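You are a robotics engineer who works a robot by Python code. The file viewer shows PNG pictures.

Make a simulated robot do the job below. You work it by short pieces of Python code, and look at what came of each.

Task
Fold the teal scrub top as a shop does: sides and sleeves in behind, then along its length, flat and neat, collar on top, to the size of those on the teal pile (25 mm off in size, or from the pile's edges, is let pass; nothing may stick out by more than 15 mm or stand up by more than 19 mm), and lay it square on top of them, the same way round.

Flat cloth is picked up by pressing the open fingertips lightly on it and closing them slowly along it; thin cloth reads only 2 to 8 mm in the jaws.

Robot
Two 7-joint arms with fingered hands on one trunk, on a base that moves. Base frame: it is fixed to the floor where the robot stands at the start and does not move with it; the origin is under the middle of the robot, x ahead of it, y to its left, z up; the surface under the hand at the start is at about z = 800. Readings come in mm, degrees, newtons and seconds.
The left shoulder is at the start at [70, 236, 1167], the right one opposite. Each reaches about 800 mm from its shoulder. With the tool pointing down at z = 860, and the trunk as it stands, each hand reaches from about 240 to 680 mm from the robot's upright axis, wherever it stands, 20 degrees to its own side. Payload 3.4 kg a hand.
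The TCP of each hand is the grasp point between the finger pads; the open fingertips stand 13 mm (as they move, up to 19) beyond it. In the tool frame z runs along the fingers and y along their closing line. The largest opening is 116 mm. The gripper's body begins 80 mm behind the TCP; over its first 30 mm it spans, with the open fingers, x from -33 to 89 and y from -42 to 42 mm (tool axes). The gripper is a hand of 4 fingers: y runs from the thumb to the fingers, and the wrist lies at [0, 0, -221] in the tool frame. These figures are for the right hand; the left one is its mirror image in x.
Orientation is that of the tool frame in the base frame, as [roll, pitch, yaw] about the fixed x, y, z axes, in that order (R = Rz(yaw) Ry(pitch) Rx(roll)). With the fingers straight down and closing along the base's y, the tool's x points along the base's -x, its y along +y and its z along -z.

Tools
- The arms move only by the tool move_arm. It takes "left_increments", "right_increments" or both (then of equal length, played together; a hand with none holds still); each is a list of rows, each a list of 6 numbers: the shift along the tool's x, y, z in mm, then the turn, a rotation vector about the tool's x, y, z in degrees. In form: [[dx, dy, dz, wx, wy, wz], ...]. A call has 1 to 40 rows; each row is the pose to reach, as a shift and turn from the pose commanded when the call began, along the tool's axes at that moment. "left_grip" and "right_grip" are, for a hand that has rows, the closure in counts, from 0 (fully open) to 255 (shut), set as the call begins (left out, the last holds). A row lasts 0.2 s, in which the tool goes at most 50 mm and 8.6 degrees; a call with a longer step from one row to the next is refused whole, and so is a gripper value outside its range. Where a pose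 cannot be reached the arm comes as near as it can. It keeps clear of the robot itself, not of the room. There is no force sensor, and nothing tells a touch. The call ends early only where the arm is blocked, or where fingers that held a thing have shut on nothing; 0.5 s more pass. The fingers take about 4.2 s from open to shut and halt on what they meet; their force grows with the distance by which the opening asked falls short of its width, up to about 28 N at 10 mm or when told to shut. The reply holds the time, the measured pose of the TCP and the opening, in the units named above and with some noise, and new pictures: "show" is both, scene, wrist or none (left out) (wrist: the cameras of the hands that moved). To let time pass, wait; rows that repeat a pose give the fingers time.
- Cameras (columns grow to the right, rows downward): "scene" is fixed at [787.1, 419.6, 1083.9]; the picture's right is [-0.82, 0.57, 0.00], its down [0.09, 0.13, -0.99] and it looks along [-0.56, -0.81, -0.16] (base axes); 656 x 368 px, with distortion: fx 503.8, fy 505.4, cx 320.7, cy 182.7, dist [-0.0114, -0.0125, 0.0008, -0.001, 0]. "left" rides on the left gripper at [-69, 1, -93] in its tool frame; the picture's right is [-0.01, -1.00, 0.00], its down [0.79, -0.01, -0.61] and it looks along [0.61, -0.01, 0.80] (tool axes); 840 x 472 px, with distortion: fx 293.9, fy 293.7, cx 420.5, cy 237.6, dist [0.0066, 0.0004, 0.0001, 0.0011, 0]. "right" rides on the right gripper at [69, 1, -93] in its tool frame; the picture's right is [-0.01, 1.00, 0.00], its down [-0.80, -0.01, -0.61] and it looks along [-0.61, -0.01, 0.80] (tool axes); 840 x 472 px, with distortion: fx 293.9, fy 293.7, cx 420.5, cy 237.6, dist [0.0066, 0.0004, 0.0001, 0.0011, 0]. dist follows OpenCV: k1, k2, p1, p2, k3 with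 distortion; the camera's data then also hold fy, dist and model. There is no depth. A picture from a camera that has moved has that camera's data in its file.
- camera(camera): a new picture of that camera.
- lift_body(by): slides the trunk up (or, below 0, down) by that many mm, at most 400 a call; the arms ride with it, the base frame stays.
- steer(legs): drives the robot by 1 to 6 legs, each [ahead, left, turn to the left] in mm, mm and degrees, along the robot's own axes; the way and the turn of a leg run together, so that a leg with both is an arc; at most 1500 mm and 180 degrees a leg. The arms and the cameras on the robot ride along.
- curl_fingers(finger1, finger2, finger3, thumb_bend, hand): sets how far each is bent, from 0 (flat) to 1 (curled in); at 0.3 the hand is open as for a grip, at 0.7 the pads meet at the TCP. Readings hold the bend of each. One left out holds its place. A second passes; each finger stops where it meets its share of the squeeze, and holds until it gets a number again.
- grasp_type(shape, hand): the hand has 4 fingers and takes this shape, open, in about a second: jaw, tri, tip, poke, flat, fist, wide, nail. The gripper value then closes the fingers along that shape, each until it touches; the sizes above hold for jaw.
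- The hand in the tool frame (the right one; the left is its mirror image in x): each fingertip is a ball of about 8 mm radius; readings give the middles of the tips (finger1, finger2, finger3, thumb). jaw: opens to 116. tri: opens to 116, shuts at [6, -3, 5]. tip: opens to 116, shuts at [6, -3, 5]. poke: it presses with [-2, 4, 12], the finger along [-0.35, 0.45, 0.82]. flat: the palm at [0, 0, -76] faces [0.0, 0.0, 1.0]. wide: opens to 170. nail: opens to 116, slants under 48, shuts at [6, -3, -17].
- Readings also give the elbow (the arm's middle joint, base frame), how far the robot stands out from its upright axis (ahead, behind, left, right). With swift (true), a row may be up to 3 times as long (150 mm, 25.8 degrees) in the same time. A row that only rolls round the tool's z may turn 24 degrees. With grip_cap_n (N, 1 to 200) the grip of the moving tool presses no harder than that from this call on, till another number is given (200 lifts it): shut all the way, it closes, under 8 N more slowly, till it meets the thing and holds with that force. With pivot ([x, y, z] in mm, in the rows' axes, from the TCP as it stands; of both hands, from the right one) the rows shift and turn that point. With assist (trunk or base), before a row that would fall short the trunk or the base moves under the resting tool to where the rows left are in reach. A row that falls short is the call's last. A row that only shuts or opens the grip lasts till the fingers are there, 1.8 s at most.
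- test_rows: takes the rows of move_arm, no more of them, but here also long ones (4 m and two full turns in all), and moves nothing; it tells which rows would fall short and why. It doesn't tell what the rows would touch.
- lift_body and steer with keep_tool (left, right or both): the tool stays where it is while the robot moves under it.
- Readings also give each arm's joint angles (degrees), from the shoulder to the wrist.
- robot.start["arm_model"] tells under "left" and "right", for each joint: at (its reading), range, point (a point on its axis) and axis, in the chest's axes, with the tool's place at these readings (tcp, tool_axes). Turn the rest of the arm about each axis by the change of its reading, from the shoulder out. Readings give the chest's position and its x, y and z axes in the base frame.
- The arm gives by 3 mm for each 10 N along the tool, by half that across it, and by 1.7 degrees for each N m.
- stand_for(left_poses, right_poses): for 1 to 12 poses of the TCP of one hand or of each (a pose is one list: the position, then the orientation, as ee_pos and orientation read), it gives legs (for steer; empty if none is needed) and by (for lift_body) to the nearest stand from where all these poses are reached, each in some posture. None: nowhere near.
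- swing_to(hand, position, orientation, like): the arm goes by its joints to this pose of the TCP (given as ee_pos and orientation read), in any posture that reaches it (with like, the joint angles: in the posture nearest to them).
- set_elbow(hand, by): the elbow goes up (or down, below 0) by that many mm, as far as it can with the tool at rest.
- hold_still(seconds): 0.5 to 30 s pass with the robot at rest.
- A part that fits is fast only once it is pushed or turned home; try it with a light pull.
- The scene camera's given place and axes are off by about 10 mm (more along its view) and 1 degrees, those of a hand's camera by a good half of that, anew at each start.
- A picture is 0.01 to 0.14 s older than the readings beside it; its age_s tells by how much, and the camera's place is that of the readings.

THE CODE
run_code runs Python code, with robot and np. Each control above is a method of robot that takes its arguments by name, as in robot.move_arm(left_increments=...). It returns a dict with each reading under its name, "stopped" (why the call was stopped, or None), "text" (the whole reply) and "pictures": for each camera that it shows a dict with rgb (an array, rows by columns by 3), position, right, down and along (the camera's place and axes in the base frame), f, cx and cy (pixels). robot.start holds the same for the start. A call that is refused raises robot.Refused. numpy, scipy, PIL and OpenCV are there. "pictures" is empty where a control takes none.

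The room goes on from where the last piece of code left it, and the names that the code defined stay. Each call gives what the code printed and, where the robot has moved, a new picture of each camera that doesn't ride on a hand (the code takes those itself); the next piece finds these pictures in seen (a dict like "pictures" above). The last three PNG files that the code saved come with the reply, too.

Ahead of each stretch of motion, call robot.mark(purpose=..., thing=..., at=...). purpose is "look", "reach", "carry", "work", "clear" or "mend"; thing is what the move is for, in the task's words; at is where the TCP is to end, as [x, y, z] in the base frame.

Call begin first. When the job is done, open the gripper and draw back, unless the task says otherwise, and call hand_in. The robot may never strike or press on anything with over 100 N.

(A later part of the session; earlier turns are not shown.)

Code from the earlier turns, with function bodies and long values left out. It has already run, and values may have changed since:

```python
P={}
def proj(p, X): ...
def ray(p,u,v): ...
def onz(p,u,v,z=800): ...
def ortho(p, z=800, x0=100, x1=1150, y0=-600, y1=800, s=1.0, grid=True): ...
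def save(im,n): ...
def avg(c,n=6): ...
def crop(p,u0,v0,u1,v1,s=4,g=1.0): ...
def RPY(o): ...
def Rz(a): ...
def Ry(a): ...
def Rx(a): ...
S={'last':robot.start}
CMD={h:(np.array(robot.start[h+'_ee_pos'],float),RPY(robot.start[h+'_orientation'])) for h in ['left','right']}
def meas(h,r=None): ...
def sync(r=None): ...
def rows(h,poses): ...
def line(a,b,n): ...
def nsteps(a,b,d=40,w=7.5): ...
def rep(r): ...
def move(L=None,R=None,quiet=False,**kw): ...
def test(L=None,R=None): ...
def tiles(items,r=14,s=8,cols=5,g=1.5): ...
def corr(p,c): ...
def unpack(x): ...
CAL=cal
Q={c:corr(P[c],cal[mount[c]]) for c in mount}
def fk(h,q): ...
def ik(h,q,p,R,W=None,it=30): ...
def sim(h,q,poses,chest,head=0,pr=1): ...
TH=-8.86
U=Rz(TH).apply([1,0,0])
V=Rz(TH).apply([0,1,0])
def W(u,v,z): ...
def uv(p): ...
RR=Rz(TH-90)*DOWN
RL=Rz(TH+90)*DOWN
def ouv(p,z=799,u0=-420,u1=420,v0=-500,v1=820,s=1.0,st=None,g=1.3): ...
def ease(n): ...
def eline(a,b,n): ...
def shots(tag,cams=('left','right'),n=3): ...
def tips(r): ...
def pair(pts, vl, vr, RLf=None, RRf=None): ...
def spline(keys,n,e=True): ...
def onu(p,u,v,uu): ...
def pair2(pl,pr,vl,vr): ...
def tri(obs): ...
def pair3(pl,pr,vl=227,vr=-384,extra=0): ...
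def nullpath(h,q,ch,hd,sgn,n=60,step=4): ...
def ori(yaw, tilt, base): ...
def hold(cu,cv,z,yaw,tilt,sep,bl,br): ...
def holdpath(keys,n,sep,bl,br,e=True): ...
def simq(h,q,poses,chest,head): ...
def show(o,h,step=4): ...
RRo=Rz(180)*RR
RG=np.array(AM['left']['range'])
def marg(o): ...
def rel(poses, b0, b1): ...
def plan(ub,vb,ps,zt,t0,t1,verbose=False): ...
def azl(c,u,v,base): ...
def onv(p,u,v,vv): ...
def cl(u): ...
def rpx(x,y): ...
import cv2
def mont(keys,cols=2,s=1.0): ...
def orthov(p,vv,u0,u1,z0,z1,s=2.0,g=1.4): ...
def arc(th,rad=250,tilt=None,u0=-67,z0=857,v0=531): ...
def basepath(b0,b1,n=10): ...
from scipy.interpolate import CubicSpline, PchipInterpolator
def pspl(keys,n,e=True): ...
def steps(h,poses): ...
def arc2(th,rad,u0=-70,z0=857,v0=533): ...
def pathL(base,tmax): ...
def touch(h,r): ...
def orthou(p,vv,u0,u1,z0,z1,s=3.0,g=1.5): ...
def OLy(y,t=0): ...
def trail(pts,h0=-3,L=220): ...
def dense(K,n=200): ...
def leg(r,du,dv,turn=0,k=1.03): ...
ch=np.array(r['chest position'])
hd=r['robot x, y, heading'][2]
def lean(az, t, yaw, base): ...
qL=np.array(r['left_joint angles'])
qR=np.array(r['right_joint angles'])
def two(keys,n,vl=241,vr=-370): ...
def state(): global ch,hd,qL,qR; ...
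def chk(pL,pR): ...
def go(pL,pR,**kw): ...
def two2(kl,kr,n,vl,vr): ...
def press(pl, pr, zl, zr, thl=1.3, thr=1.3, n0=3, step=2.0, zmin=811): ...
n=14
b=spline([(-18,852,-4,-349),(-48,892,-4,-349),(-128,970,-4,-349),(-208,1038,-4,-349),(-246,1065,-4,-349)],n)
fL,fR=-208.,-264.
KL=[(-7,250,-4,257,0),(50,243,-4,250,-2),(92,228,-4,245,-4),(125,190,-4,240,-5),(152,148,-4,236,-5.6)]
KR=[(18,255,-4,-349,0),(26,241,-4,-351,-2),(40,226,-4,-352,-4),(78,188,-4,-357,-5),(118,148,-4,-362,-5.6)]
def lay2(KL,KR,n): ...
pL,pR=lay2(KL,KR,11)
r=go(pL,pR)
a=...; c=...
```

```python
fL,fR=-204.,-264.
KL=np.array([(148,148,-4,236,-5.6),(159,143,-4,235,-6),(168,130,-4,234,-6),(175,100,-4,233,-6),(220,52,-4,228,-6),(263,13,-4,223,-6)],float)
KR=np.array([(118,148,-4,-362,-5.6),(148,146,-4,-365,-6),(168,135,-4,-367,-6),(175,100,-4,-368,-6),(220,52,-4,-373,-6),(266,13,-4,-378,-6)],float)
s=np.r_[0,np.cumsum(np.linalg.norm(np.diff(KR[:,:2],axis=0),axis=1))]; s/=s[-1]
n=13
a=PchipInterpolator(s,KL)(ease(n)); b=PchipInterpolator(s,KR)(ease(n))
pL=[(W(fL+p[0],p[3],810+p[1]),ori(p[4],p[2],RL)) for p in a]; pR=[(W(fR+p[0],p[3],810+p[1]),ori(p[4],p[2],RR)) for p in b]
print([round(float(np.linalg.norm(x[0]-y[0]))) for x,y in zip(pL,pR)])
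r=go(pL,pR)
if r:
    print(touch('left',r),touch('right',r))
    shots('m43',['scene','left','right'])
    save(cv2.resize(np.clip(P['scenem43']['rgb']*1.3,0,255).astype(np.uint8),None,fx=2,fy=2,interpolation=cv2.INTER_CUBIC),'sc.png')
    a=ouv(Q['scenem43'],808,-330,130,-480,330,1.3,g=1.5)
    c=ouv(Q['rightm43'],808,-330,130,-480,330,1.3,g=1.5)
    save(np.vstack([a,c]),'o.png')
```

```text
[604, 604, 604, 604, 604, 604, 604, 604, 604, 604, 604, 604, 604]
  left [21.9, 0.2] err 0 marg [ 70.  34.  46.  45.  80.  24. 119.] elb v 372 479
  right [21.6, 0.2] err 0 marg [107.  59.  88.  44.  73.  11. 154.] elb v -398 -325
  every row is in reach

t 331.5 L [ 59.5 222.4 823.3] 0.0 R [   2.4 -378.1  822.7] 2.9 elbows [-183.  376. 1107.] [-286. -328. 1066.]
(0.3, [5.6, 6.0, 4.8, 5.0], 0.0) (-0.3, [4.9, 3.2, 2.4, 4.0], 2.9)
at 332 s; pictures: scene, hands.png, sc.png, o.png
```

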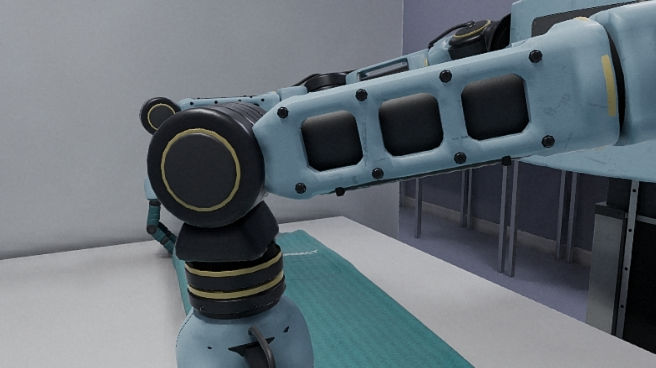

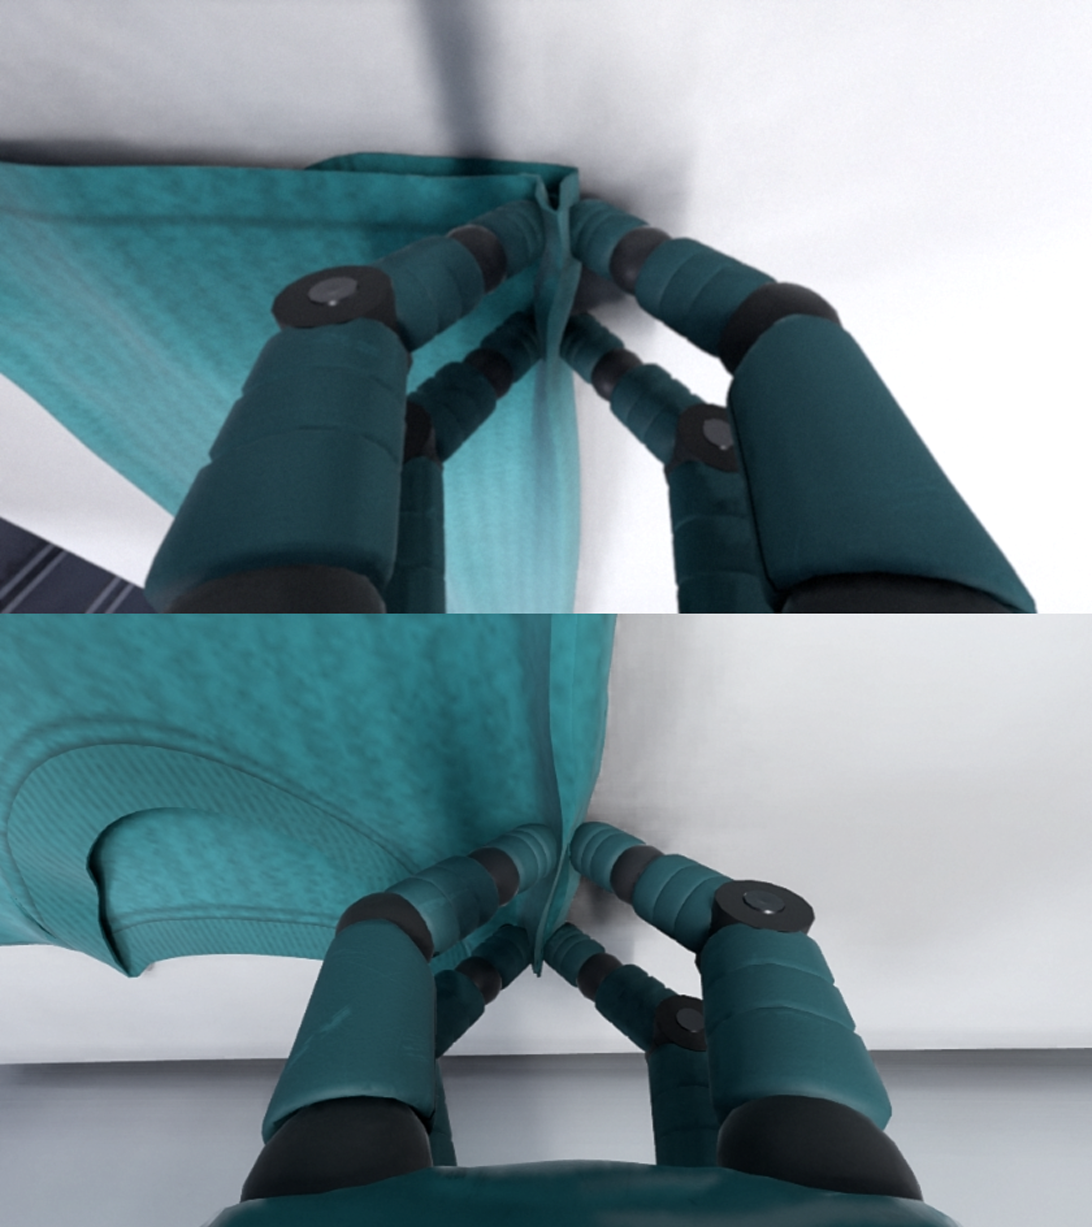

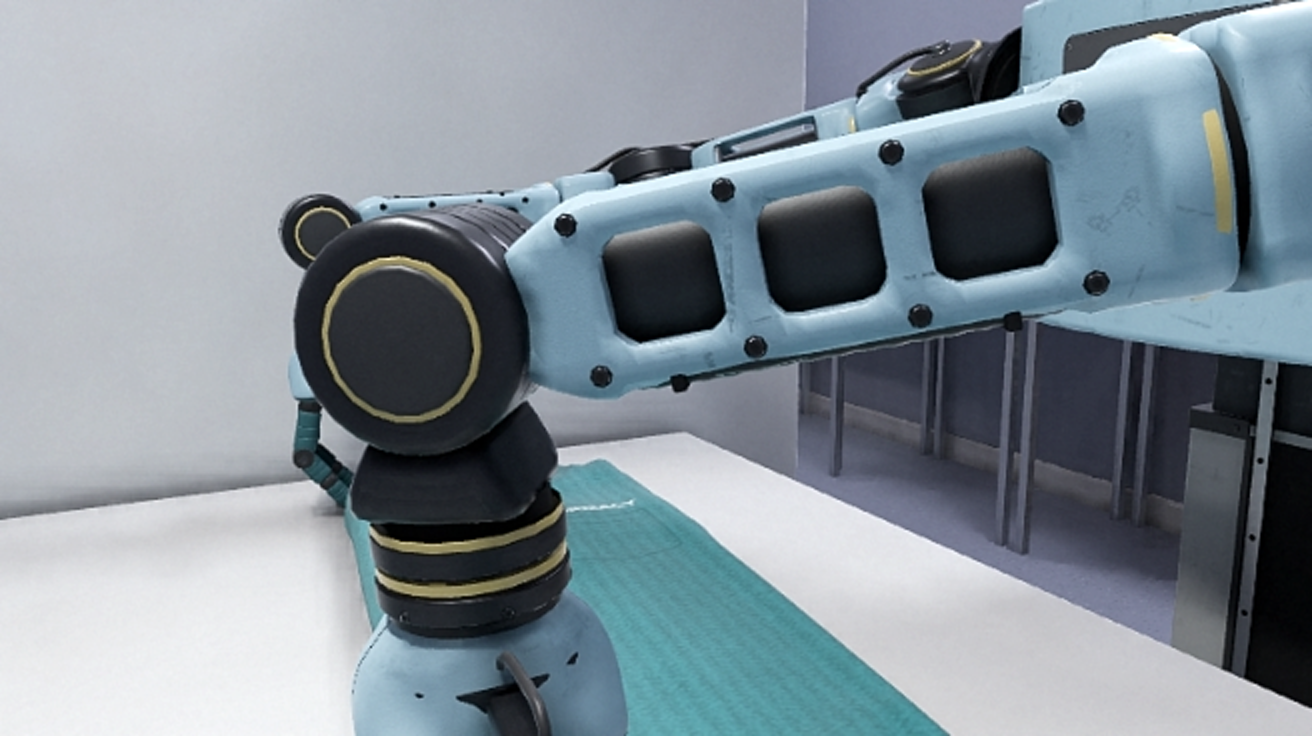

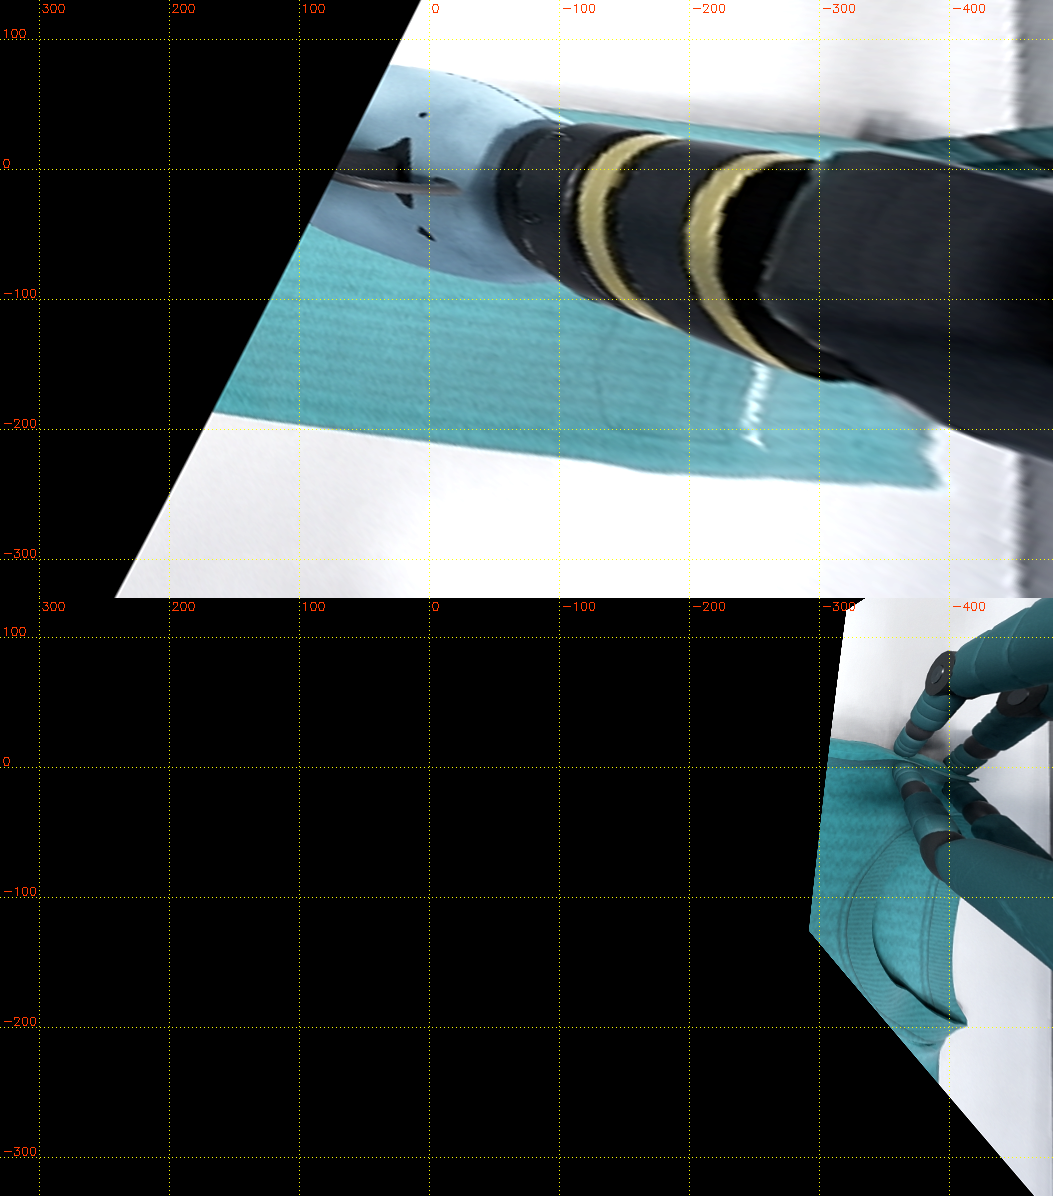

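```python
robot.mark(purpose='clear',thing='teal scrub top: let go of the second fold',at=W(30,180,1010).tolist())
wv=np.array([np.cos(np.radians(-6)),np.sin(np.radians(-6))])
def rel(u0,v0,base,uend,vend,zend):
    ks=[(0,823),(6,823),(16,822),(28,822),(39,824),(46,836)]
    p=[(W(u0+d*wv[0],v0+d*wv[1],z),ori(-6,-4,base)) for d,z in ks]
    keys=[p[-1],(W(u0+40,v0-5+(vend-v0)*0.15,885),ori(-6,-3,base)),(W(uend,vend,zend),ori(-6,0,base))]
    return p+pspl(keys,8)
pL=rel(59,223,RL,0,200,1020); pR=rel(2,-378,RR,-70,-290,1000)
r=go(pL,pR,left_grip=180,right_grip=180)
if r:
    shots('m44',['scene','left','right'])
    save(cv2.resize(np.clip(P['scenem44']['rgb']*1.3,0,255).astype(np.uint8),None,fx=2,fy=2,interpolation=cv2.INTER_CUBIC),'sc.png')
    a=ouv(Q['leftm44'],808,-300,150,-480,330,1.4,g=1.5)
    c=ouv(Q['scenem44'],808,-300,150,-480,330,1.4,g=1.5)
    save(np.vstack([a,c]),'o.png')
```

```text
left [33.7, 0.6] err 61 marg [ 64.  17.  47.  11.  79.  20. 124.] elb v 288 427
  right [35.7, 0.6] err 361 marg [0. 0. 1. 0. 0. 0. 0.] elb v -325 -232
  left hand would fall short: row 5, 6, 7, 8 (row 5: the arm is stretched; short by 11.0 mm and 0.0 degrees; another posture of the arm reaches the last pose; with assist the robot looks for a place from which the rows are in reach)
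right hand would fall short: row 6 (row 6: the arm is stretched; short by 13.0 mm and 0.0 degrees; another posture of the arm reaches the last pose; with assist the robot looks for a place from which the rows are in reach)
left fingertips at the last pose, as now bent (base frame): [[572.0, 151.0, 1015.0], [561.0, 114.0, 1014.0], [578.0, 110.0, 1015.0], [588.0, 146.0, 1015.0]]
right fingertips at the last pose, as now bent (base frame): [[447.0, -328.0, 995.0], [42
NOT MOVED
at 332 s; pictures: scene
```

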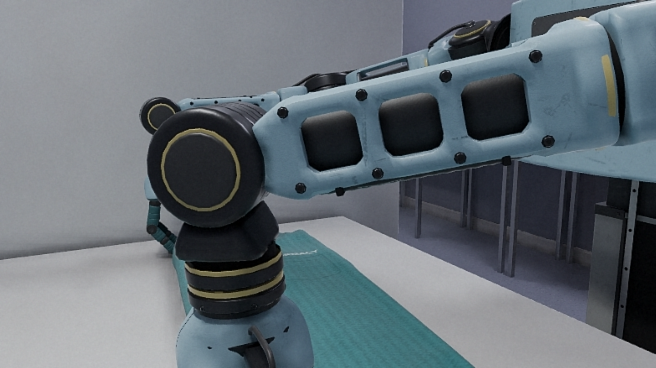

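```python
def rel(u0,v0,base,uend,vend,zend):
    ks=[(0,823,-4),(6,823,-1),(16,824,3),(28,825,7),(39,828,10),(46,840,11)]
    p=[(W(u0+d*wv[0],v0+d*wv[1],z),ori(-6,t,base)) for d,z,t in ks]
    keys=[p[-1],(W(u0+36,v0-5+(vend-v0)*0.15,888),ori(-6,9,base)),(W(uend,vend,zend),ori(-6,0,base))]
    return p+pspl(keys,8)
pL=rel(59,223,RL,-10,200,1020); pR=rel(2,-378,RR,-70,-290,1000)
r=go(pL,pR,left_grip=180,right_grip=180)
if r:
    shots('m44',['scene','left','right'])
    save(cv2.resize(np.clip(P['scenem44']['rgb']*1.3,0,255).astype(np.uint8),None,fx=2,fy=2,interpolation=cv2.INTER_CUBIC),'sc.png')
    a=ouv(Q['leftm44'],808,-300,150,-480,330,1.4,g=1.5)
    c=ouv(Q['scenem44'],808,-300,150,-480,330,1.4,g=1.5)
    save(np.vstack([a,c]),'o.png')
```

```text
left [33.8, 4.0] err 0 marg [ 65.  35.  45.  45.  72.  19. 122.] elb v 373 434
  right [34.9, 4.0] err 0 marg [102.  74.  90.  48.  80.   3. 143.] elb v -375 -325
  every row is in reach

t 335.6 L [  -8.8  199.1 1019.9] 33.2 R [ -69.4 -290.3  999.9] 35.1 elbows [-205.  436. 1209.] [-345. -376. 1116.]
at 336 s; pictures: scene, hands.png, sc.png, o.png
```

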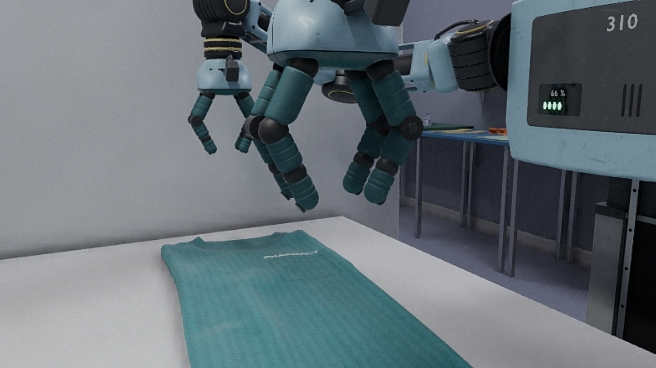

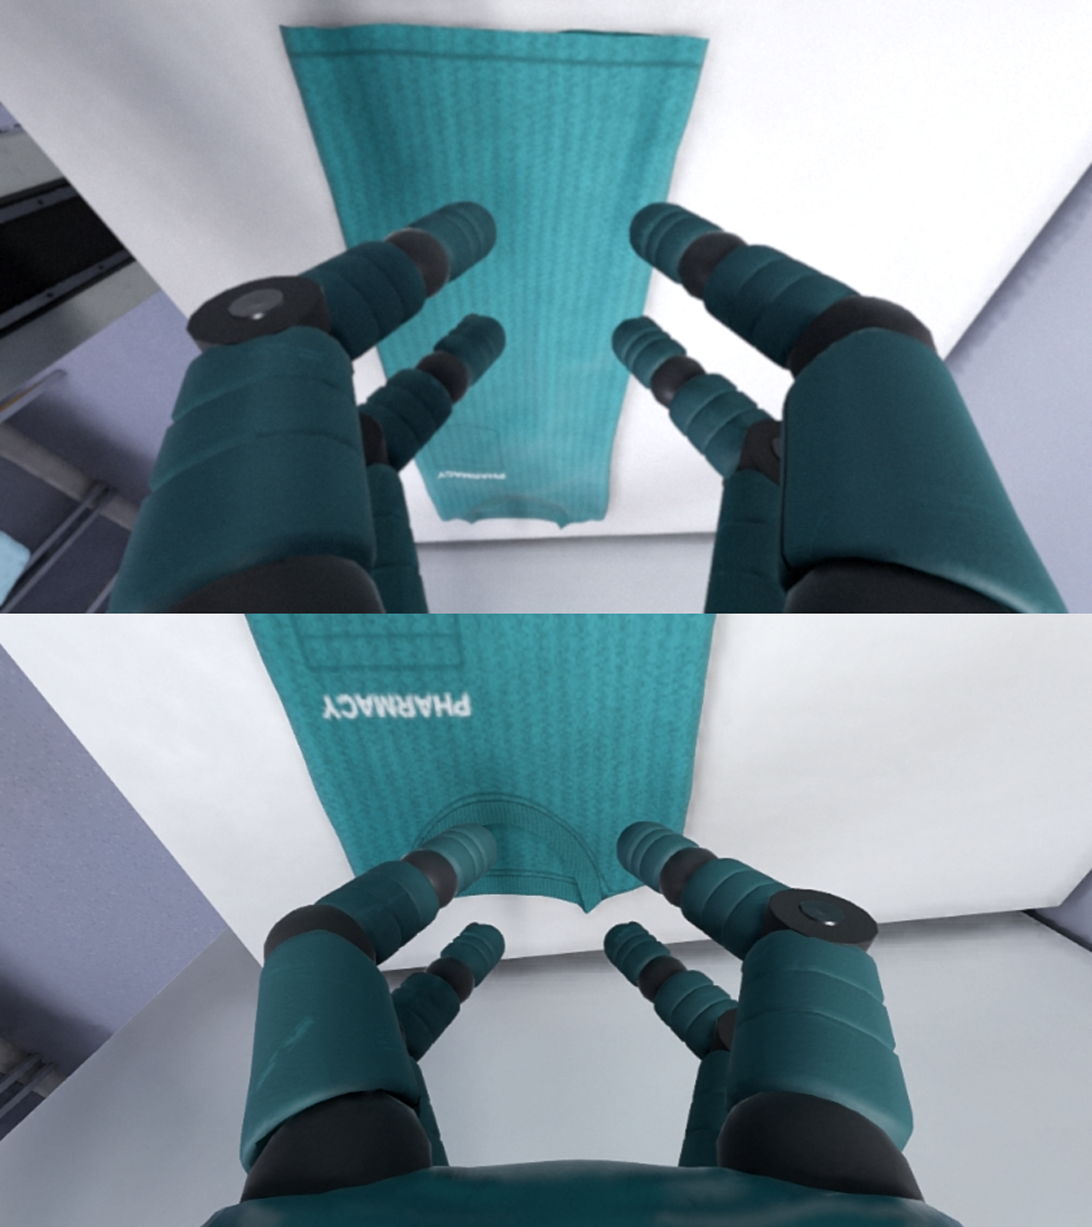

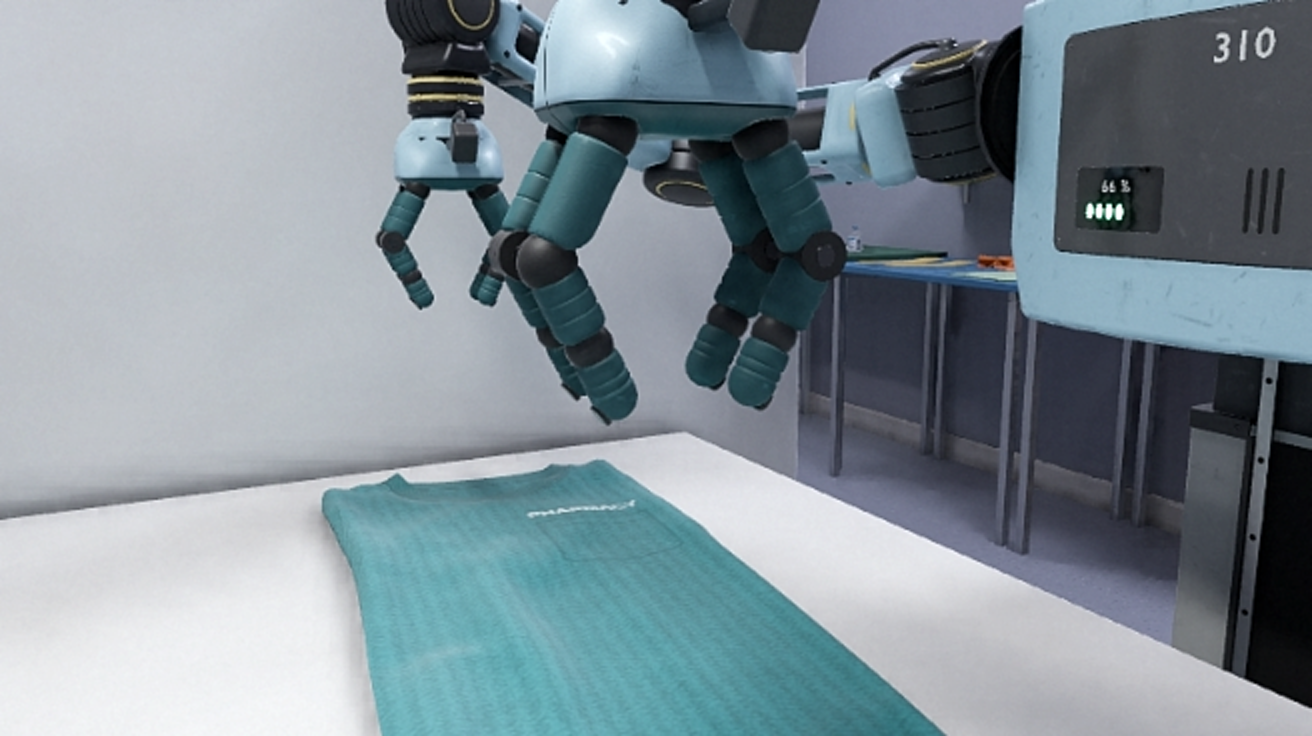

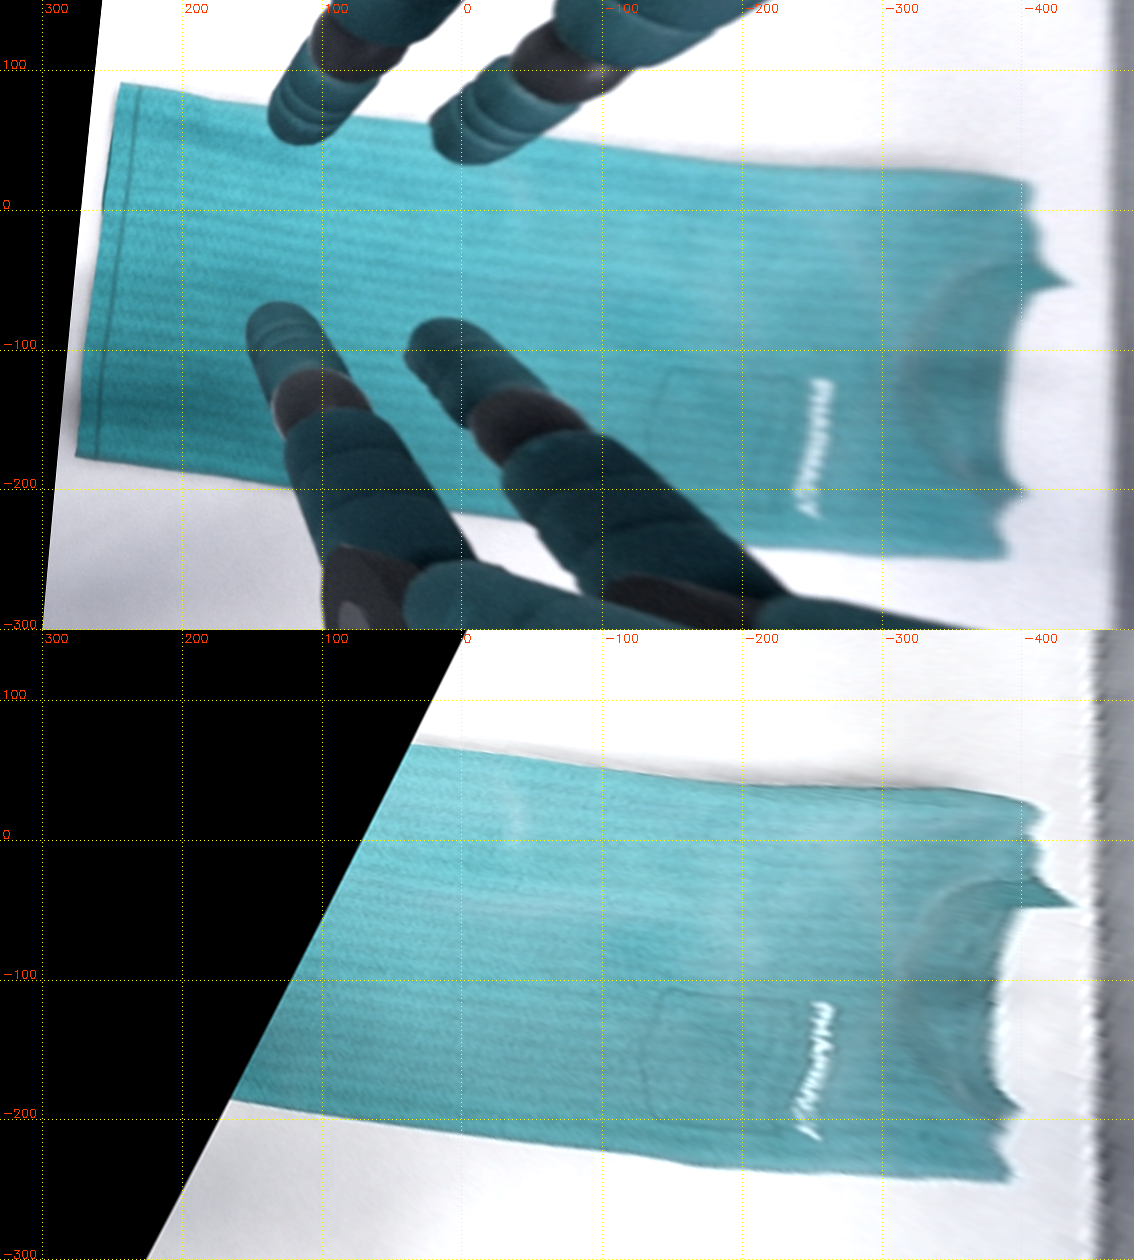

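```python
save(ouv(Q['rightm44'],811,-290,70,-460,-190,3,g=1.5),'o.png')
state(); print(qL,qR,RG.T,uv(ch))
for nm in ['RL','RLi','RR','RRo']:
    M=globals()[nm].as_matrix(); print(nm,[ (round(M[:,i]@U,2),round(M[:,i]@V,2),round(M[2,i],2)) for i in range(3)])
```

```text
[106.   25.  -94.1  80.8 -76.3  94.8  50.2] [  68.6   70.3  -49.2   97.4   85.  -110.9   29.6] [[ -66.  -23. -147.    2. -164. -115. -172.]
 [ 170.  147.  147.  144.  164.  115.  172.]] [-522.42126281  109.64467231 1139.5       ]
RL [(np.float64(-0.0), np.float64(-1.0), np.float64(0.0)), (np.float64(-1.0), np.float64(0.0), np.float64(0.0)), (np.float64(-0.0), np.float64(0.0), np.float64(-1.0))]
RLi [(np.float64(0.0), np.float64(1.0), np.float64(0.0)), (np.float64(1.0), np.float64(-0.0), np.float64(0.0)), (np.float64(0.0), np.float64(-0.0), np.float64(-1.0))]
RR [(np.float64(-0.0), np.float64(1.0), np.float64(0.0)), (np.float64(1.0), np.float64(0.0), np.float64(0.0)), (np.float64(0.0), np.float64(0.0), np.float64(-1.0))]
RRo [(np.float64(0.0), np.float64(-1.0), np.float64(0.0)), (np.float64(-1.0), np.float64(-0.0), np.float64(0.0)), (np.float64(-0.0), np.float64(-0.0), np.float64(-1.0))]
at 336 s; pictures: o.png
```

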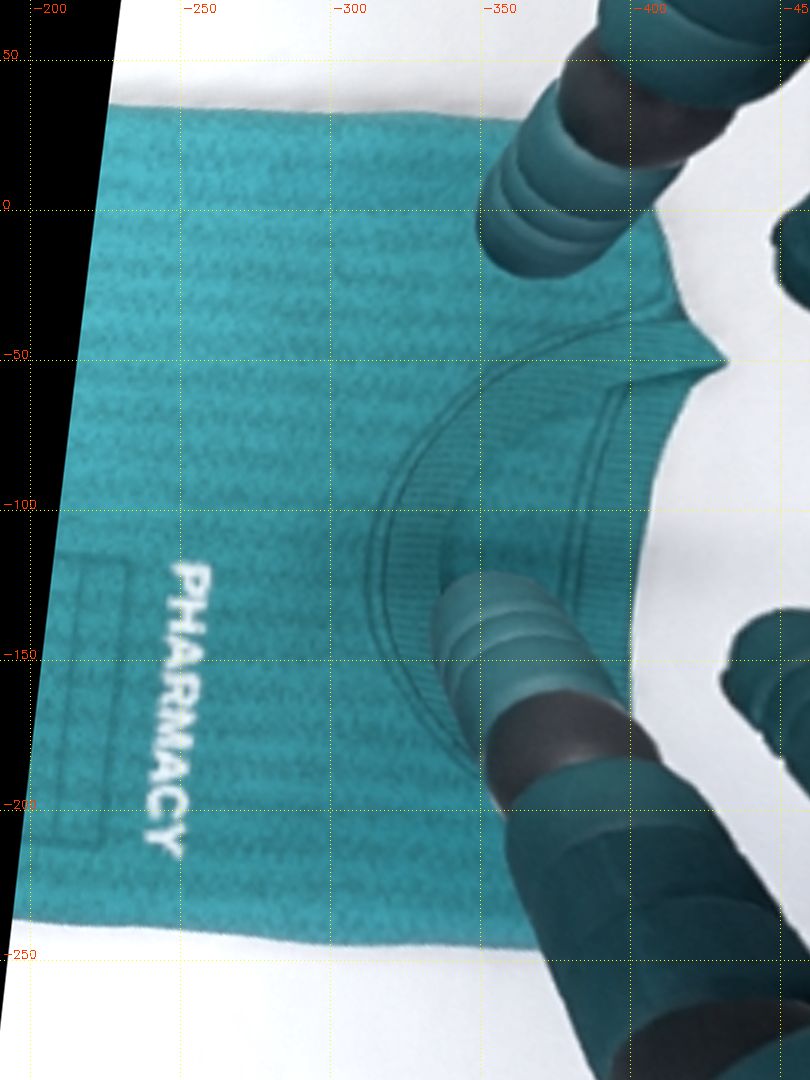

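```python
def chest_of(b): return W(b[0],b[1],b[3]), b[2]+TH
def simseq(seq,q0=None,verbose=True,step=1):
    # seq: list of (base(u,v,head,z), poseL, poseR)
    q={'left':qL.copy(),'right':qR.copy()} if q0 is None else {k:v.copy() for k,v in q0.items()}
    out={'left':[],'right':[]}
    for b,pl,pr in seq:
        c,hh=chest_of(b)
        for h,p in (('left',pl),('right',pr)):
            o=simq(h,q[h],[p],c,hh)[0]; q[h]=o[0]; out[h].append(o)
    if verbose:
        for h in out:
            o=out[h]; ev=[x[2][1] for x in o]
            print(' ',h[0],'err',round(max(x[1] for x in o)),'marg',marg(o).round(),'elb v',round(min(ev)),round(max(ev)),'q',o[-1][0].round(),'elb',o[-1][2].round())
    return q,out
def interp(b0,b1,l0,l1,r0,r1,n=15):
    L=line(l0,l1,n); R=line(r0,r1,n)
    return [(tuple(np.array(b0)+(np.array(b1)-np.array(b0))*(i+1)/n),L[i],R[i]) for i in range(n)]
def holdseq(b0,b1,k0,k1,sep,bl,br,n=15):
    out=[]
    for i in range(n):
        t=(i+1)/n; b=tuple(np.array(b0)+(np.array(b1)-np.array(b0))*t); k=np.array(k0)+(np.array(k1)-np.array(k0))*t
        out.append((b,)+hold(*k,sep,bl,br))
    return out
b0=(-522.4,109.6,hd-TH,1139.5)
s_,t_=-72,-75.5; al=np.radians(6.3)
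cu=np.cos(al)*t_+np.sin(al)*s_; cv=-np.sin(al)*t_+np.cos(al)*s_; print(cu,cv)
for br,nm in ((RR,'RR'),(RRo,'RRo')):
  for b1 in [(-450,40,-20,1140),(-440,60,-30,1200),(-450,0,-10,1200)]:
    print(nm,b1)
    k1=(cu,cv,900,-96.3,0); l1,r1=hold(*k1,140,RL,br)
    q1,o=simseq(interp(b0,b1,CMD['left'],l1,CMD['right'],r1),verbose=False)
    q1,o=simseq(holdseq(b1,b1,k1,(cu,cv,817,-96.3,0),140,RL,br,4),q1)
    b2=b1[:3]+(1340,)
    q2,o=simseq(holdseq(b1,b2,(cu,cv,817,-96.3,0),(cu,cv,1175,-96.3,0),140,RL,br),q1)
    b3=(-427,229,14,1340)
    q3,o=simseq(holdseq(b2,b3,(cu,cv,1175,-96.3,0),(100,400,1175,-2.6,20),140,RL,br)+holdseq(b3,b3,(100,400,1175,-2.6,20),(304,507,1175,-2.6,64),140,RL,br)+holdseq(b3,b3,(304,507,1175,-2.6,64),(-40,520,865,-2.6,45),140,RL,br),q2)
```

```text
-82.94492253542133 -63.28024830539903
RR (-450, 40, -20, 1140)
  l err 0 marg [ 78.  45.  43.  48.  70.  34. 168.] elb v 223 230 q [  86.   22. -104.   93.  -94.   75.   -4.] elb [ -32.  223. 1118.]
  r err 0 marg [111.  38.  67.  27.  98.   6.   2.] elb v -331 -327 q [  55.   17.  -80.  114.   59. -102.  167.] elb [-275. -331.  990.]
  l err 0 marg [ 69.  46.  44.  47.  71.  24. 167.] elb v 224 233 q [101.  24. -93.  96. -80.  91.  -5.] elb [ -35.  233. 1388.]
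  r err 2 marg [98. 35. 68. 26. 81.  0.  0.] elb v -330 -319 q [  72.   12.  -66.  117.   83. -115.  172.] elb [-229. -322. 1269.]
  l err 4 marg [ 59.  48.  51.  42.   0.  25. 105.] elb v 275 716 q [  -7.   47.  -30.  102. -164.   28.   29.] elb [-466.  661. 1142.]
  r err 993 marg [ 0.  0.  0.  0. 81.  0.  0.] elb v -299 204 q [  65.  -23. -147.   52.   55.  -75. -172.] elb [-129.  186. 1214.]
RR (-440, 60, -30, 1200)
  l err 0 marg [ 82.  54.  38.  41.  63.  41. 168.] elb v 210 221 q [  82.   31. -109.   97. -101.   68.    4.] elb [   7.  210. 1156.]
  r err 0 marg [115.  33.  63.  35. 108.  10.  15.] elb v -305 -302 q [ 49.  11. -84. 104.  50. -97. 154.] elb [-331. -302. 1022.]
  l err 0 marg [ 68.  54.  39.  38.  65.  25. 168.] elb v 213 233 q [102.  36. -94. 105. -79.  90.   3.] elb [   7.  233. 1390.]
  r err 0 marg [97. 28. 65. 31. 83.  0.  4.] elb v -309 -299 q [  73.    5.  -68.  112.   81. -115.  168.] elb [-268. -309. 1272.]
  l err 4 marg [ 59.  48.  50.  37.   0.  26. 105.] elb v 277 716 q [  -7.   47.  -30.  102. -164.   28.   29.] elb [-466.  661. 1142.]
  r err 1174 marg [ 0.  0. 48.  0.  3.  0.  0.] elb v -288 204 q [ -66.  147.   87.    2.  161. -115. -172.] elb [ -57.  -50. 1439.]
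RR (-450, 0, -10, 1200)
  l err 0 marg [ 83.  36.  39.  55.  67.  39. 159.] elb v 208 219 q [  80.   13. -108.   83.  -97.   70.  -13.] elb [ -73.  208. 1147.]
  r err 0 marg [104.  40.  73.  26. 115.   3.   1.] elb v -335 -329 q [  38.   19.  -74.  113.   43. -102.  168.] elb [-267. -335.  994.]
  l err 0 marg [ 70.  36.  40.  51.  68.  24. 160.] elb v 211 228 q [100.  17. -92.  91. -80.  91. -12.] elb [ -72.  228. 1389.]
  r err 17 marg [100.  36.  74.  22.  81.   0.   0.] elb v -334 -322 q [  70.   14.  -64.  121.   83. -115.  172.] elb [-175. -328. 1261.]
  l err 4 marg [ 59.  43.  51.  42.   0.  25. 105.] elb v 267 716 q [  -7.   47.  -30.  102. -164.   28.   29.] elb [-466.  661. 1142.]
  r err 1231 marg [ 0.  0. 47.  0. 52.  0.  0.] elb v -305 204 q [ 170.  -12.   -4.    2.  112.   -0. -161.] elb [-302.   76. 1609.]
RRo (-450, 40, -20, 1140)
  l err 0 marg [ 78.  45.  43.  48.  70.  34. 168.] elb v 223 230 q [  86.   22. -104.   93.  -94.   75.   -4.] elb [ -32.  223. 1118.]
  r err 0 marg [104.  40.  62.  27.  93.  11. 162.] elb v -338 -337 q [ 61.  18. -85. 114.  63. -97. -10.] elb [-264. -338. 1013.]
  l err 0 marg [ 69.  46.  44.  47.  71.  24. 167.] elb v 224 233 q [101.  24. -93.  96. -80.  91.  -5.] elb [ -35.  233. 1388.]
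  r err 0 marg [ 96.  35.  63.  26.  80.   1. 162.] elb v -338 -325 q [  74.   12.  -67.  117.   84. -114.   -4.] elb [-229. -325. 1277.]
  l err 4 marg [ 59.  48.  51.  42.   0.  25. 105.] elb v 275 716 q [  -7.   47.  -30.  102. -164.   28.   29.] elb [-466.  661. 1142.]
  r err 1111 marg [ 0.  0. 47.  0. 34.  0.  0.] elb v -300 204 q [ 170.   -0.  -18.    2.   96. -115. -172.] elb [-288.   31. 1615.]
RRo (-440, 60, -30, 1200)
  l err 0 marg [ 82.  54.  38.  41.  63.  41. 168.] elb v 210 221 q [  82.   31. -109.   97. -101.   68.    4.] elb [   7.  210. 1156.]
  r err 0 marg [108.  34.  55.  35. 100.  18. 151.] elb v -320 -315 q [ 58.  11. -92. 104.  57. -90. -21.] elb [-312. -315. 1054.]
  l err 0 marg [ 68.  54.  39.  38.  65.  25. 168.] elb v 213 233 q [102.  36. -94. 105. -79.  90.   3.] elb [   7.  233. 1390.]
  r err 0 marg [ 96.  29.  57.  31.  82.   1. 152.] elb v -321 -311 q [  74.    6.  -68.  112.   82. -114.  -12.] elb [-268. -311. 1277.]
  l err 4 marg [ 59.  48.  50.  37.   0.  26. 105.] elb v 277 716 q [  -7.   47.  -30.  102. -164.   28.   29.] elb [-466.  661. 1142.]
  r err 1111 marg [ 0.  0. 47.  0. 34.  0.  0.] elb v -289 204 q [ 170.   -0.  -18.    2.   95. -115. -172.] elb [-288.   31. 1615.]
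RRo (-450, 0, -10, 1200)
  l err 0 marg [ 83.  36.  39.  55.  67.  39. 159.] elb v 208 219 q [  80.   13. -108.   83.  -97.   70.  -13.] elb [ -73.  208. 1147.]
  r err 0 marg [111.  44.  58.  26. 102.  16. 169.] elb v -353 -352 q [ 54.  21. -89. 113.  55. -92.  -3.] elb [-225. -352. 1046.]
  l err 0 marg [ 70.  36.  40.  51.  68.  24. 160.] elb v 211 228 q [100.  17. -92.  91. -80.  91. -12.] elb [ -72.  228. 1389.]
  r err 0 marg [ 98.  38.  59.  22.  79.   0. 164.] elb v -353 -332 q [  72.   15.  -66.  121.   85. -115.    8.] elb [-174. -332. 1270.]
  l err 4 marg [ 59.  43.  51.  42.   0.  25. 105.] elb v 267 716 q [  -7.   47.  -30.  102. -164.   28.   29.] elb [-466.  661. 1142.]
  r err 1222 marg [ 0.  0. 47.  0. 12.  0.  0.] elb v -307 204 q [ 170.   46.  -16.    2.  100. -115. -172.] elb [-253. -166. 1539.]
at 336 s; pictures: none, as the robot has not moved
```

```python
br=RRo; sep=140
b1=(-445,50,-25,1200)
k1=(cu,cv,900,-96.3,0); l1,r1=hold(*k1,sep,RL,br)
q1,o=simseq(interp(b0,b1,CMD['left'],l1,CMD['right'],r1),verbose=False)
q1,o=simseq(holdseq(b1,b1,k1,(cu,cv,817,-96.3,0),sep,RL,br,4),q1)
b2=b1[:3]+(1340,)
q2,o=simseq(holdseq(b1,b2,(cu,cv,817,-96.3,0),(cu,cv,1150,-96.3,0),sep,RL,br),q1)
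res=[]
for bv in (260,300,340,380):
  for hh in (0,8,16):
    for cz in (1280,1340):
      b3=(-430,bv,hh,cz)
      km=(0,bv+120,1175,-10,25)
      q3,o=simseq(holdseq(b2,b3,(cu,cv,1150,-96.3,0),km,sep,RL,br,10)+holdseq(b3,b3,km,(290,508,1170,-2.6,64),sep,RL,br,8)+holdseq(b3,b3,(290,508,1170,-2.6,64),(-57,520,865,-2.6,45),sep,RL,br,8),q2,verbose=False)
      e=[round(max(x[1] for x in o[h])) for h in o]
      print(b3,e,marg(o['left']).round().astype(int),marg(o['right']).round().astype(int),round(max(x[2][1] for x in o['left'])))
```

```text
l err 0 marg [ 82.  48.  39.  46.  65.  40. 171.] elb v 212 223 q [  81.   25. -108.   93.  -99.   69.   -1.] elb [ -14.  212. 1153.]
  r err 0 marg [109.  37.  56.  32. 101.  17. 155.] elb v -330 -325 q [ 57.  15. -91. 106.  57. -90. -17.] elb [-295. -325. 1052.]
  l err 0 marg [ 70.  49.  39.  42.  66.  27. 171.] elb v 214 234 q [100.  30. -96. 101. -82.  88.  -1.] elb [ -12.  234. 1379.]
  r err 0 marg [ 99.  33.  58.  29.  85.   3. 156.] elb v -330 -322 q [  71.   10.  -70.  115.   79. -112.   -9.] elb [-254. -322. 1263.]
(-430, 260, 0, 1280) [96, 208] [60 58 46 12  0 29 71] [73  0 42 16 81  0 63] 769
(-430, 260, 0, 1340) [30, 1075] [27 51 48 12  0 29 94] [ 0  0 50  0 45  0  0] 752
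(-430, 260, 8, 1280) [32, 97] [39 57 49 21  0 29 96] [73  0 30 12 80  0 66] 767
(-430, 260, 8, 1340) [16, 1133] [39 54 49 20  0 29 99] [ 0  0 47  0 35  0  0] 747
(-430, 260, 16, 1280) [19, 0] [ 63  47  50  27   0  29 102] [73 10 32 27 78  0 77] 761
(-430, 260, 16, 1340) [12, 0] [ 53  45  50  28   0  29 103] [80  7 30 24 83  0 82] 739
(-430, 300, 0, 1280) [98, 951] [60 58 45 10  0 29 77] [ 0  0 51  0 23  0  0] 803
(-430, 300, 0, 1340) [45, 989] [29 33 48 12  0 29 91] [ 0  0 47  0 40  0  0] 785
(-430, 300, 8, 1280) [54, 0] [56 57 48 18  0 29 93] [73 10 30 30 80  0 74] 799
(-430, 300, 8, 1340) [36, 0] [37 34 49 20  0 29 95] [79  7 27 30 84  0 79] 777
(-430, 300, 16, 1280) [39, 0] [63 43 47 24  0 29 97] [73 18 32 27 78  0 80] 791
(-430, 300, 16, 1340) [27, 0] [47 42 50 28  0 29 99] [80 16 30 24 83  0 85] 767
(-430, 340, 0, 1280) [108, 0] [60 58 45  9  0 29 73] [73  5 28 31 81  0 70] 833
(-430, 340, 0, 1340) [126, 0] [67 58 48 12  0 29 71] [79  2 24 30 84  0 74] 819
(-430, 340, 8, 1280) [84, 0] [62 55 45 15  0 29 83] [73 18 30 30 80  0 77] 831
(-430, 340, 8, 1340) [97, 0] [68 54 49 20  0 29 87] [80 16 27 30 84  0 82] 812
(-430, 340, 16, 1280) [63, 0] [63 39 44 22  0 29 89] [73 26 32 27 78  0 81] 823
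(-430, 340, 16, 1340) [72, 0] [69 38 49 28  0 29 92] [80 24 30 24 83  0 86] 802
(-430, 380, 0, 1280) [56, 0] [60 58  0 12  0 29 39] [73 17 28 31 81  0 73] 850
(-430, 380, 0, 1340) [58, 0] [67 53  0 12  0 29 27] [80 15 25 30 84  0 78] 853
(-430, 380, 8, 1280) [57, 0] [62 50  0 18  0 29 38] [74 26 30 30 80  0 78] 842
(-430, 380, 8, 1340) [49, 0] [68 45  0 20  0 29 29] [80 24 28 30 84  0 83] 846
(-430, 380, 16, 1280) [43, 0] [63 35  0 23  0 29 39] [73 33 31 27 78  0 81] 836
(-430, 380, 16, 1340) [46, 0] [69 34  0 28  0 29 32] [80 32 30 24 83  0 86] 834
at 336 s; pictures: none, as the robot has not moved
```

```python
b1=(-445,50,-25,1140)
def relpose(p,bfrom,bto):
    # pose p meant for base bfrom, as it is when the base stands at bto
    c0,h0=chest_of(bfrom); c1,h1=chest_of(bto); R=Rz(h1-h0)
    return (c1+R.apply(p[0]-c0),R*p[1])
for sep in (110,125,140):
    l1,r1=hold(cu,cv,880,-96.3,0,sep,RL,RRo)
    l1=relpose(l1,b1,b0); r1=relpose(r1,b1,b0)
    pL=eline(CMD['left'],l1,18); pR=eline(CMD['right'],r1,18)
    print(sep,uv(l1[0]).round(),uv(r1[0]).round()); chk(pL,pR)
```

```text
110 [-94. 176. 880.] [-198.  141.  880.]
  left [11.5, 4.5] err 0 marg [ 65.  48.  47.  40.  75.  21. 124.] elb v 435 457
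  right [32.2, 7.9] err 0 marg [102.  35.  69.  20.  77.   5. 144.] elb v -375 -158
  every row is in reach

125 [-87. 178. 880.] [-205.  139.  880.]
  left [11.2, 4.5] err 0 marg [ 65.  48.  47.  41.  75.  21. 124.] elb v 435 456
  right [32.2, 7.9] err 0 marg [102.  36.  68.  19.  77.   5. 144.] elb v -375 -160
  every row is in reach

140 [-80. 181. 880.] [-213.  136.  880.]
  left [11.0, 4.5] err 0 marg [ 65.  48.  47.  43.  75.  21. 124.] elb v 435 456
  right [32.2, 7.9] err 0 marg [102.  36.  68.  18.  77.   5. 144.] elb v -375 -162
  every row is in reach
at 336 s; pictures: scene
```

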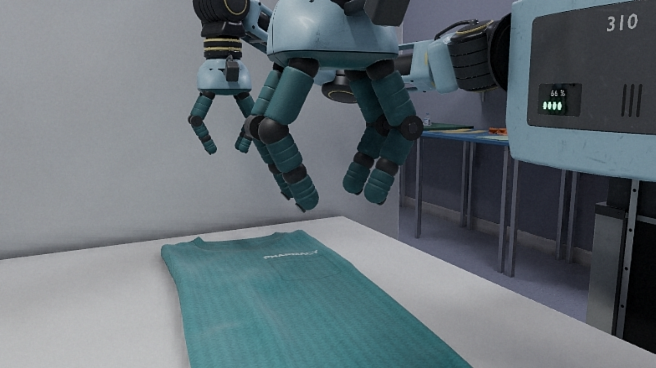

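```python
for sep in (40,70,90):
    l1,r1=hold(cu,cv,880,-96.3,0,sep,RL,RRo)
    l1=relpose(l1,b1,b0); r1=relpose(r1,b1,b0)
    pL=eline(CMD['left'],l1,18); pR=eline(CMD['right'],r1,18)
    print(sep,test(pL,pR)['text'][:330])
```

```text
40 left hand would fall short: row 16, 17 (row 16: the arm would meet the other arm; short by 9.0 mm and 3.0 degrees; another posture of the arm reaches the last pose; with assist the robot looks for a place from which the rows are in reach)
right hand would fall short: row 16 (row 16: the arm would meet the other arm; short by 14.
70 left hand would fall short: row 18 (row 18: the arm would meet the other arm; short by 6.0 mm and 2.0 degrees; another posture of the arm reaches the last pose; with assist the robot looks for a place from which the rows are in reach)
right hand would fall short: row 18 (row 18: the arm would meet the other arm; short by 9.0 mm 
90 every row is in reach
left fingertips at the last pose, as now bent (base frame): [[485.0, 146.0, 875.0], [447.0, 140.0, 875.0], [456.0, 91.0, 875.0], [493.0, 97.0, 874.0]]
right fingertips at the last pose, as now bent (base frame): [[358.0, 126.0, 874.0], [396.0, 132.0, 875.0], [404.0, 82.0, 874.0], [367.0, 76.0, 874.0]]
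at 336 s; pictures: scene
```

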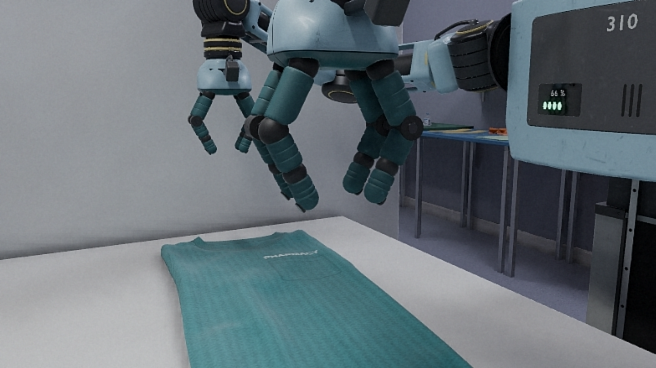

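```python
sep=126
b2=(-445,50,-25,1340); b3=(-430,262,17,1340)
def relhold(k,b): 
    l,r_=hold(*k,sep,RL,RRo); return relpose(l,b,b0),relpose(r_,b,b0)
for tl in (64,56):
    K=[((cu,cv,880,-96.3,0),b1),((cu,cv,817,-96.3,0),b1),((cu,cv,1160,-96.3,0),b2),((-60,330,1175,-54,0),b3),((0,400,1175,-25,12),b3),((120,470,1175,-2.6,35),b3),((290,508,1170,-2.6,tl),b3),((180,512,1065,-2.6,tl-6),b3),((60,516,960,-2.6,50),b3),((-57,520,865,-2.6,45),b3)]
    H=[relhold(k,b) for k,b in K]
    pL=[];pR=[];a,b_=CMD['left'],CMD['right']
    for l,r_ in H:
        pL+=line(a,l,4); pR+=line(b_,r_,4); a,b_=l,r_
    print(tl,test(pL,pR)['text'][:600])
```

```text
64 every row is in reach
left fingertips at the last pose, as now bent (base frame): [[521.0, 267.0, 643.0], [503.0, 234.0, 643.0], [534.0, 217.0, 679.0], [553.0, 250.0, 678.0]]
right fingertips at the last pose, as now bent (base frame): [[443.0, 124.0, 643.0], [461.0, 157.0, 644.0], [493.0, 140.0, 679.0], [474.0, 107.0, 678.0]]
56 every row is in reach
left fingertips at the last pose, as now bent (base frame): [[521.0, 267.0, 643.0], [503.0, 234.0, 643.0], [534.0, 217.0, 679.0], [553.0, 250.0, 678.0]]
right fingertips at the last pose, as now bent (base frame): [[443.0, 124.0, 643.0], [461.0, 157.0, 644.0], [493.0, 140.0, 679.0], [474.0, 107.0, 678.0]]
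at 336 s; pictures: scene
```

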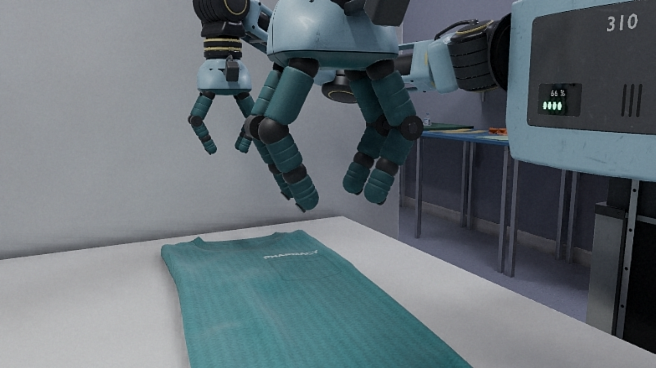

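```python
robot.mark(purpose='reach',thing='teal scrub top: middle of its length, over both folded-in sides',at=W(cu,cv,818).tolist())
l1,r1=relhold((cu,cv,905,-96.3,0),b1)
pL=eline(CMD['left'],l1,17); pR=eline(CMD['right'],r1,17)
r=go(pL,pR,left_grip=78,right_grip=78)
if r:
    bx=uv(np.array(list(r['robot x, y, heading'][:2])+[0])); hr=r['robot x, y, heading'][2]-TH
    lg=leg(r,b1[0]-bx[0],b1[1]-bx[1],b1[2]-hr); print(bx,hr,lg)
    r=robot.steer(legs=[lg]); S['last']=r; sync(r)
    print(r['stopped'],r['text'].split('time:')[0], uv(np.array(list(r['robot x, y, heading'][:2])+[0])),r['robot x, y, heading'][2]-TH)
    print(uv(np.array(r['left_ee_pos'])),uv(np.array(r['right_ee_pos'])),r['left_opening'],r['right_opening'],uv(np.array(r['left_elbow'])),uv(np.array(r['right_elbow'])))
    shots('m45',['scene','left','right'])
    a=ouv(Q['leftm45'],808,-300,150,-480,330,1.4,g=1.5)
    c=ouv(Q['rightm45'],808,-300,150,-480,330,1.4,g=1.5)
    save(np.vstack([a,c]),'o.png')
```

```text
left [10.3, 4.8] err 0 marg [ 65.  48.  49.  41.  77.  20. 124.] elb v 435 458
  right [33.8, 8.4] err 0 marg [101.  35.  71.  19.  76.   5. 144.] elb v -375 -157
  every row is in reach

t 340.3 L [-85.6 177.6 904.5] 79.6 R [-205.3  138.4  904. ] 79.2 elbows [-204.  458. 1157.] [-191. -161. 1079.]
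[-524.22680756  111.48858341    0.        ] -0.2400000000000002 [88.10388027455045, -41.449779158134056, -24.759999999999998]
None  [-448.89374341   52.18378221    0.        ] -25.240000000000002
[-24.04735658 -72.9745479  904.2       ] [-149.02245283  -58.14635459  903.8       ] 79.6 79.2 [ -13.9554847   231.71548167 1157.        ] [-262.42922097 -336.33275781 1079.        ]
at 342 s; pictures: scene, hands.png, o.png
```

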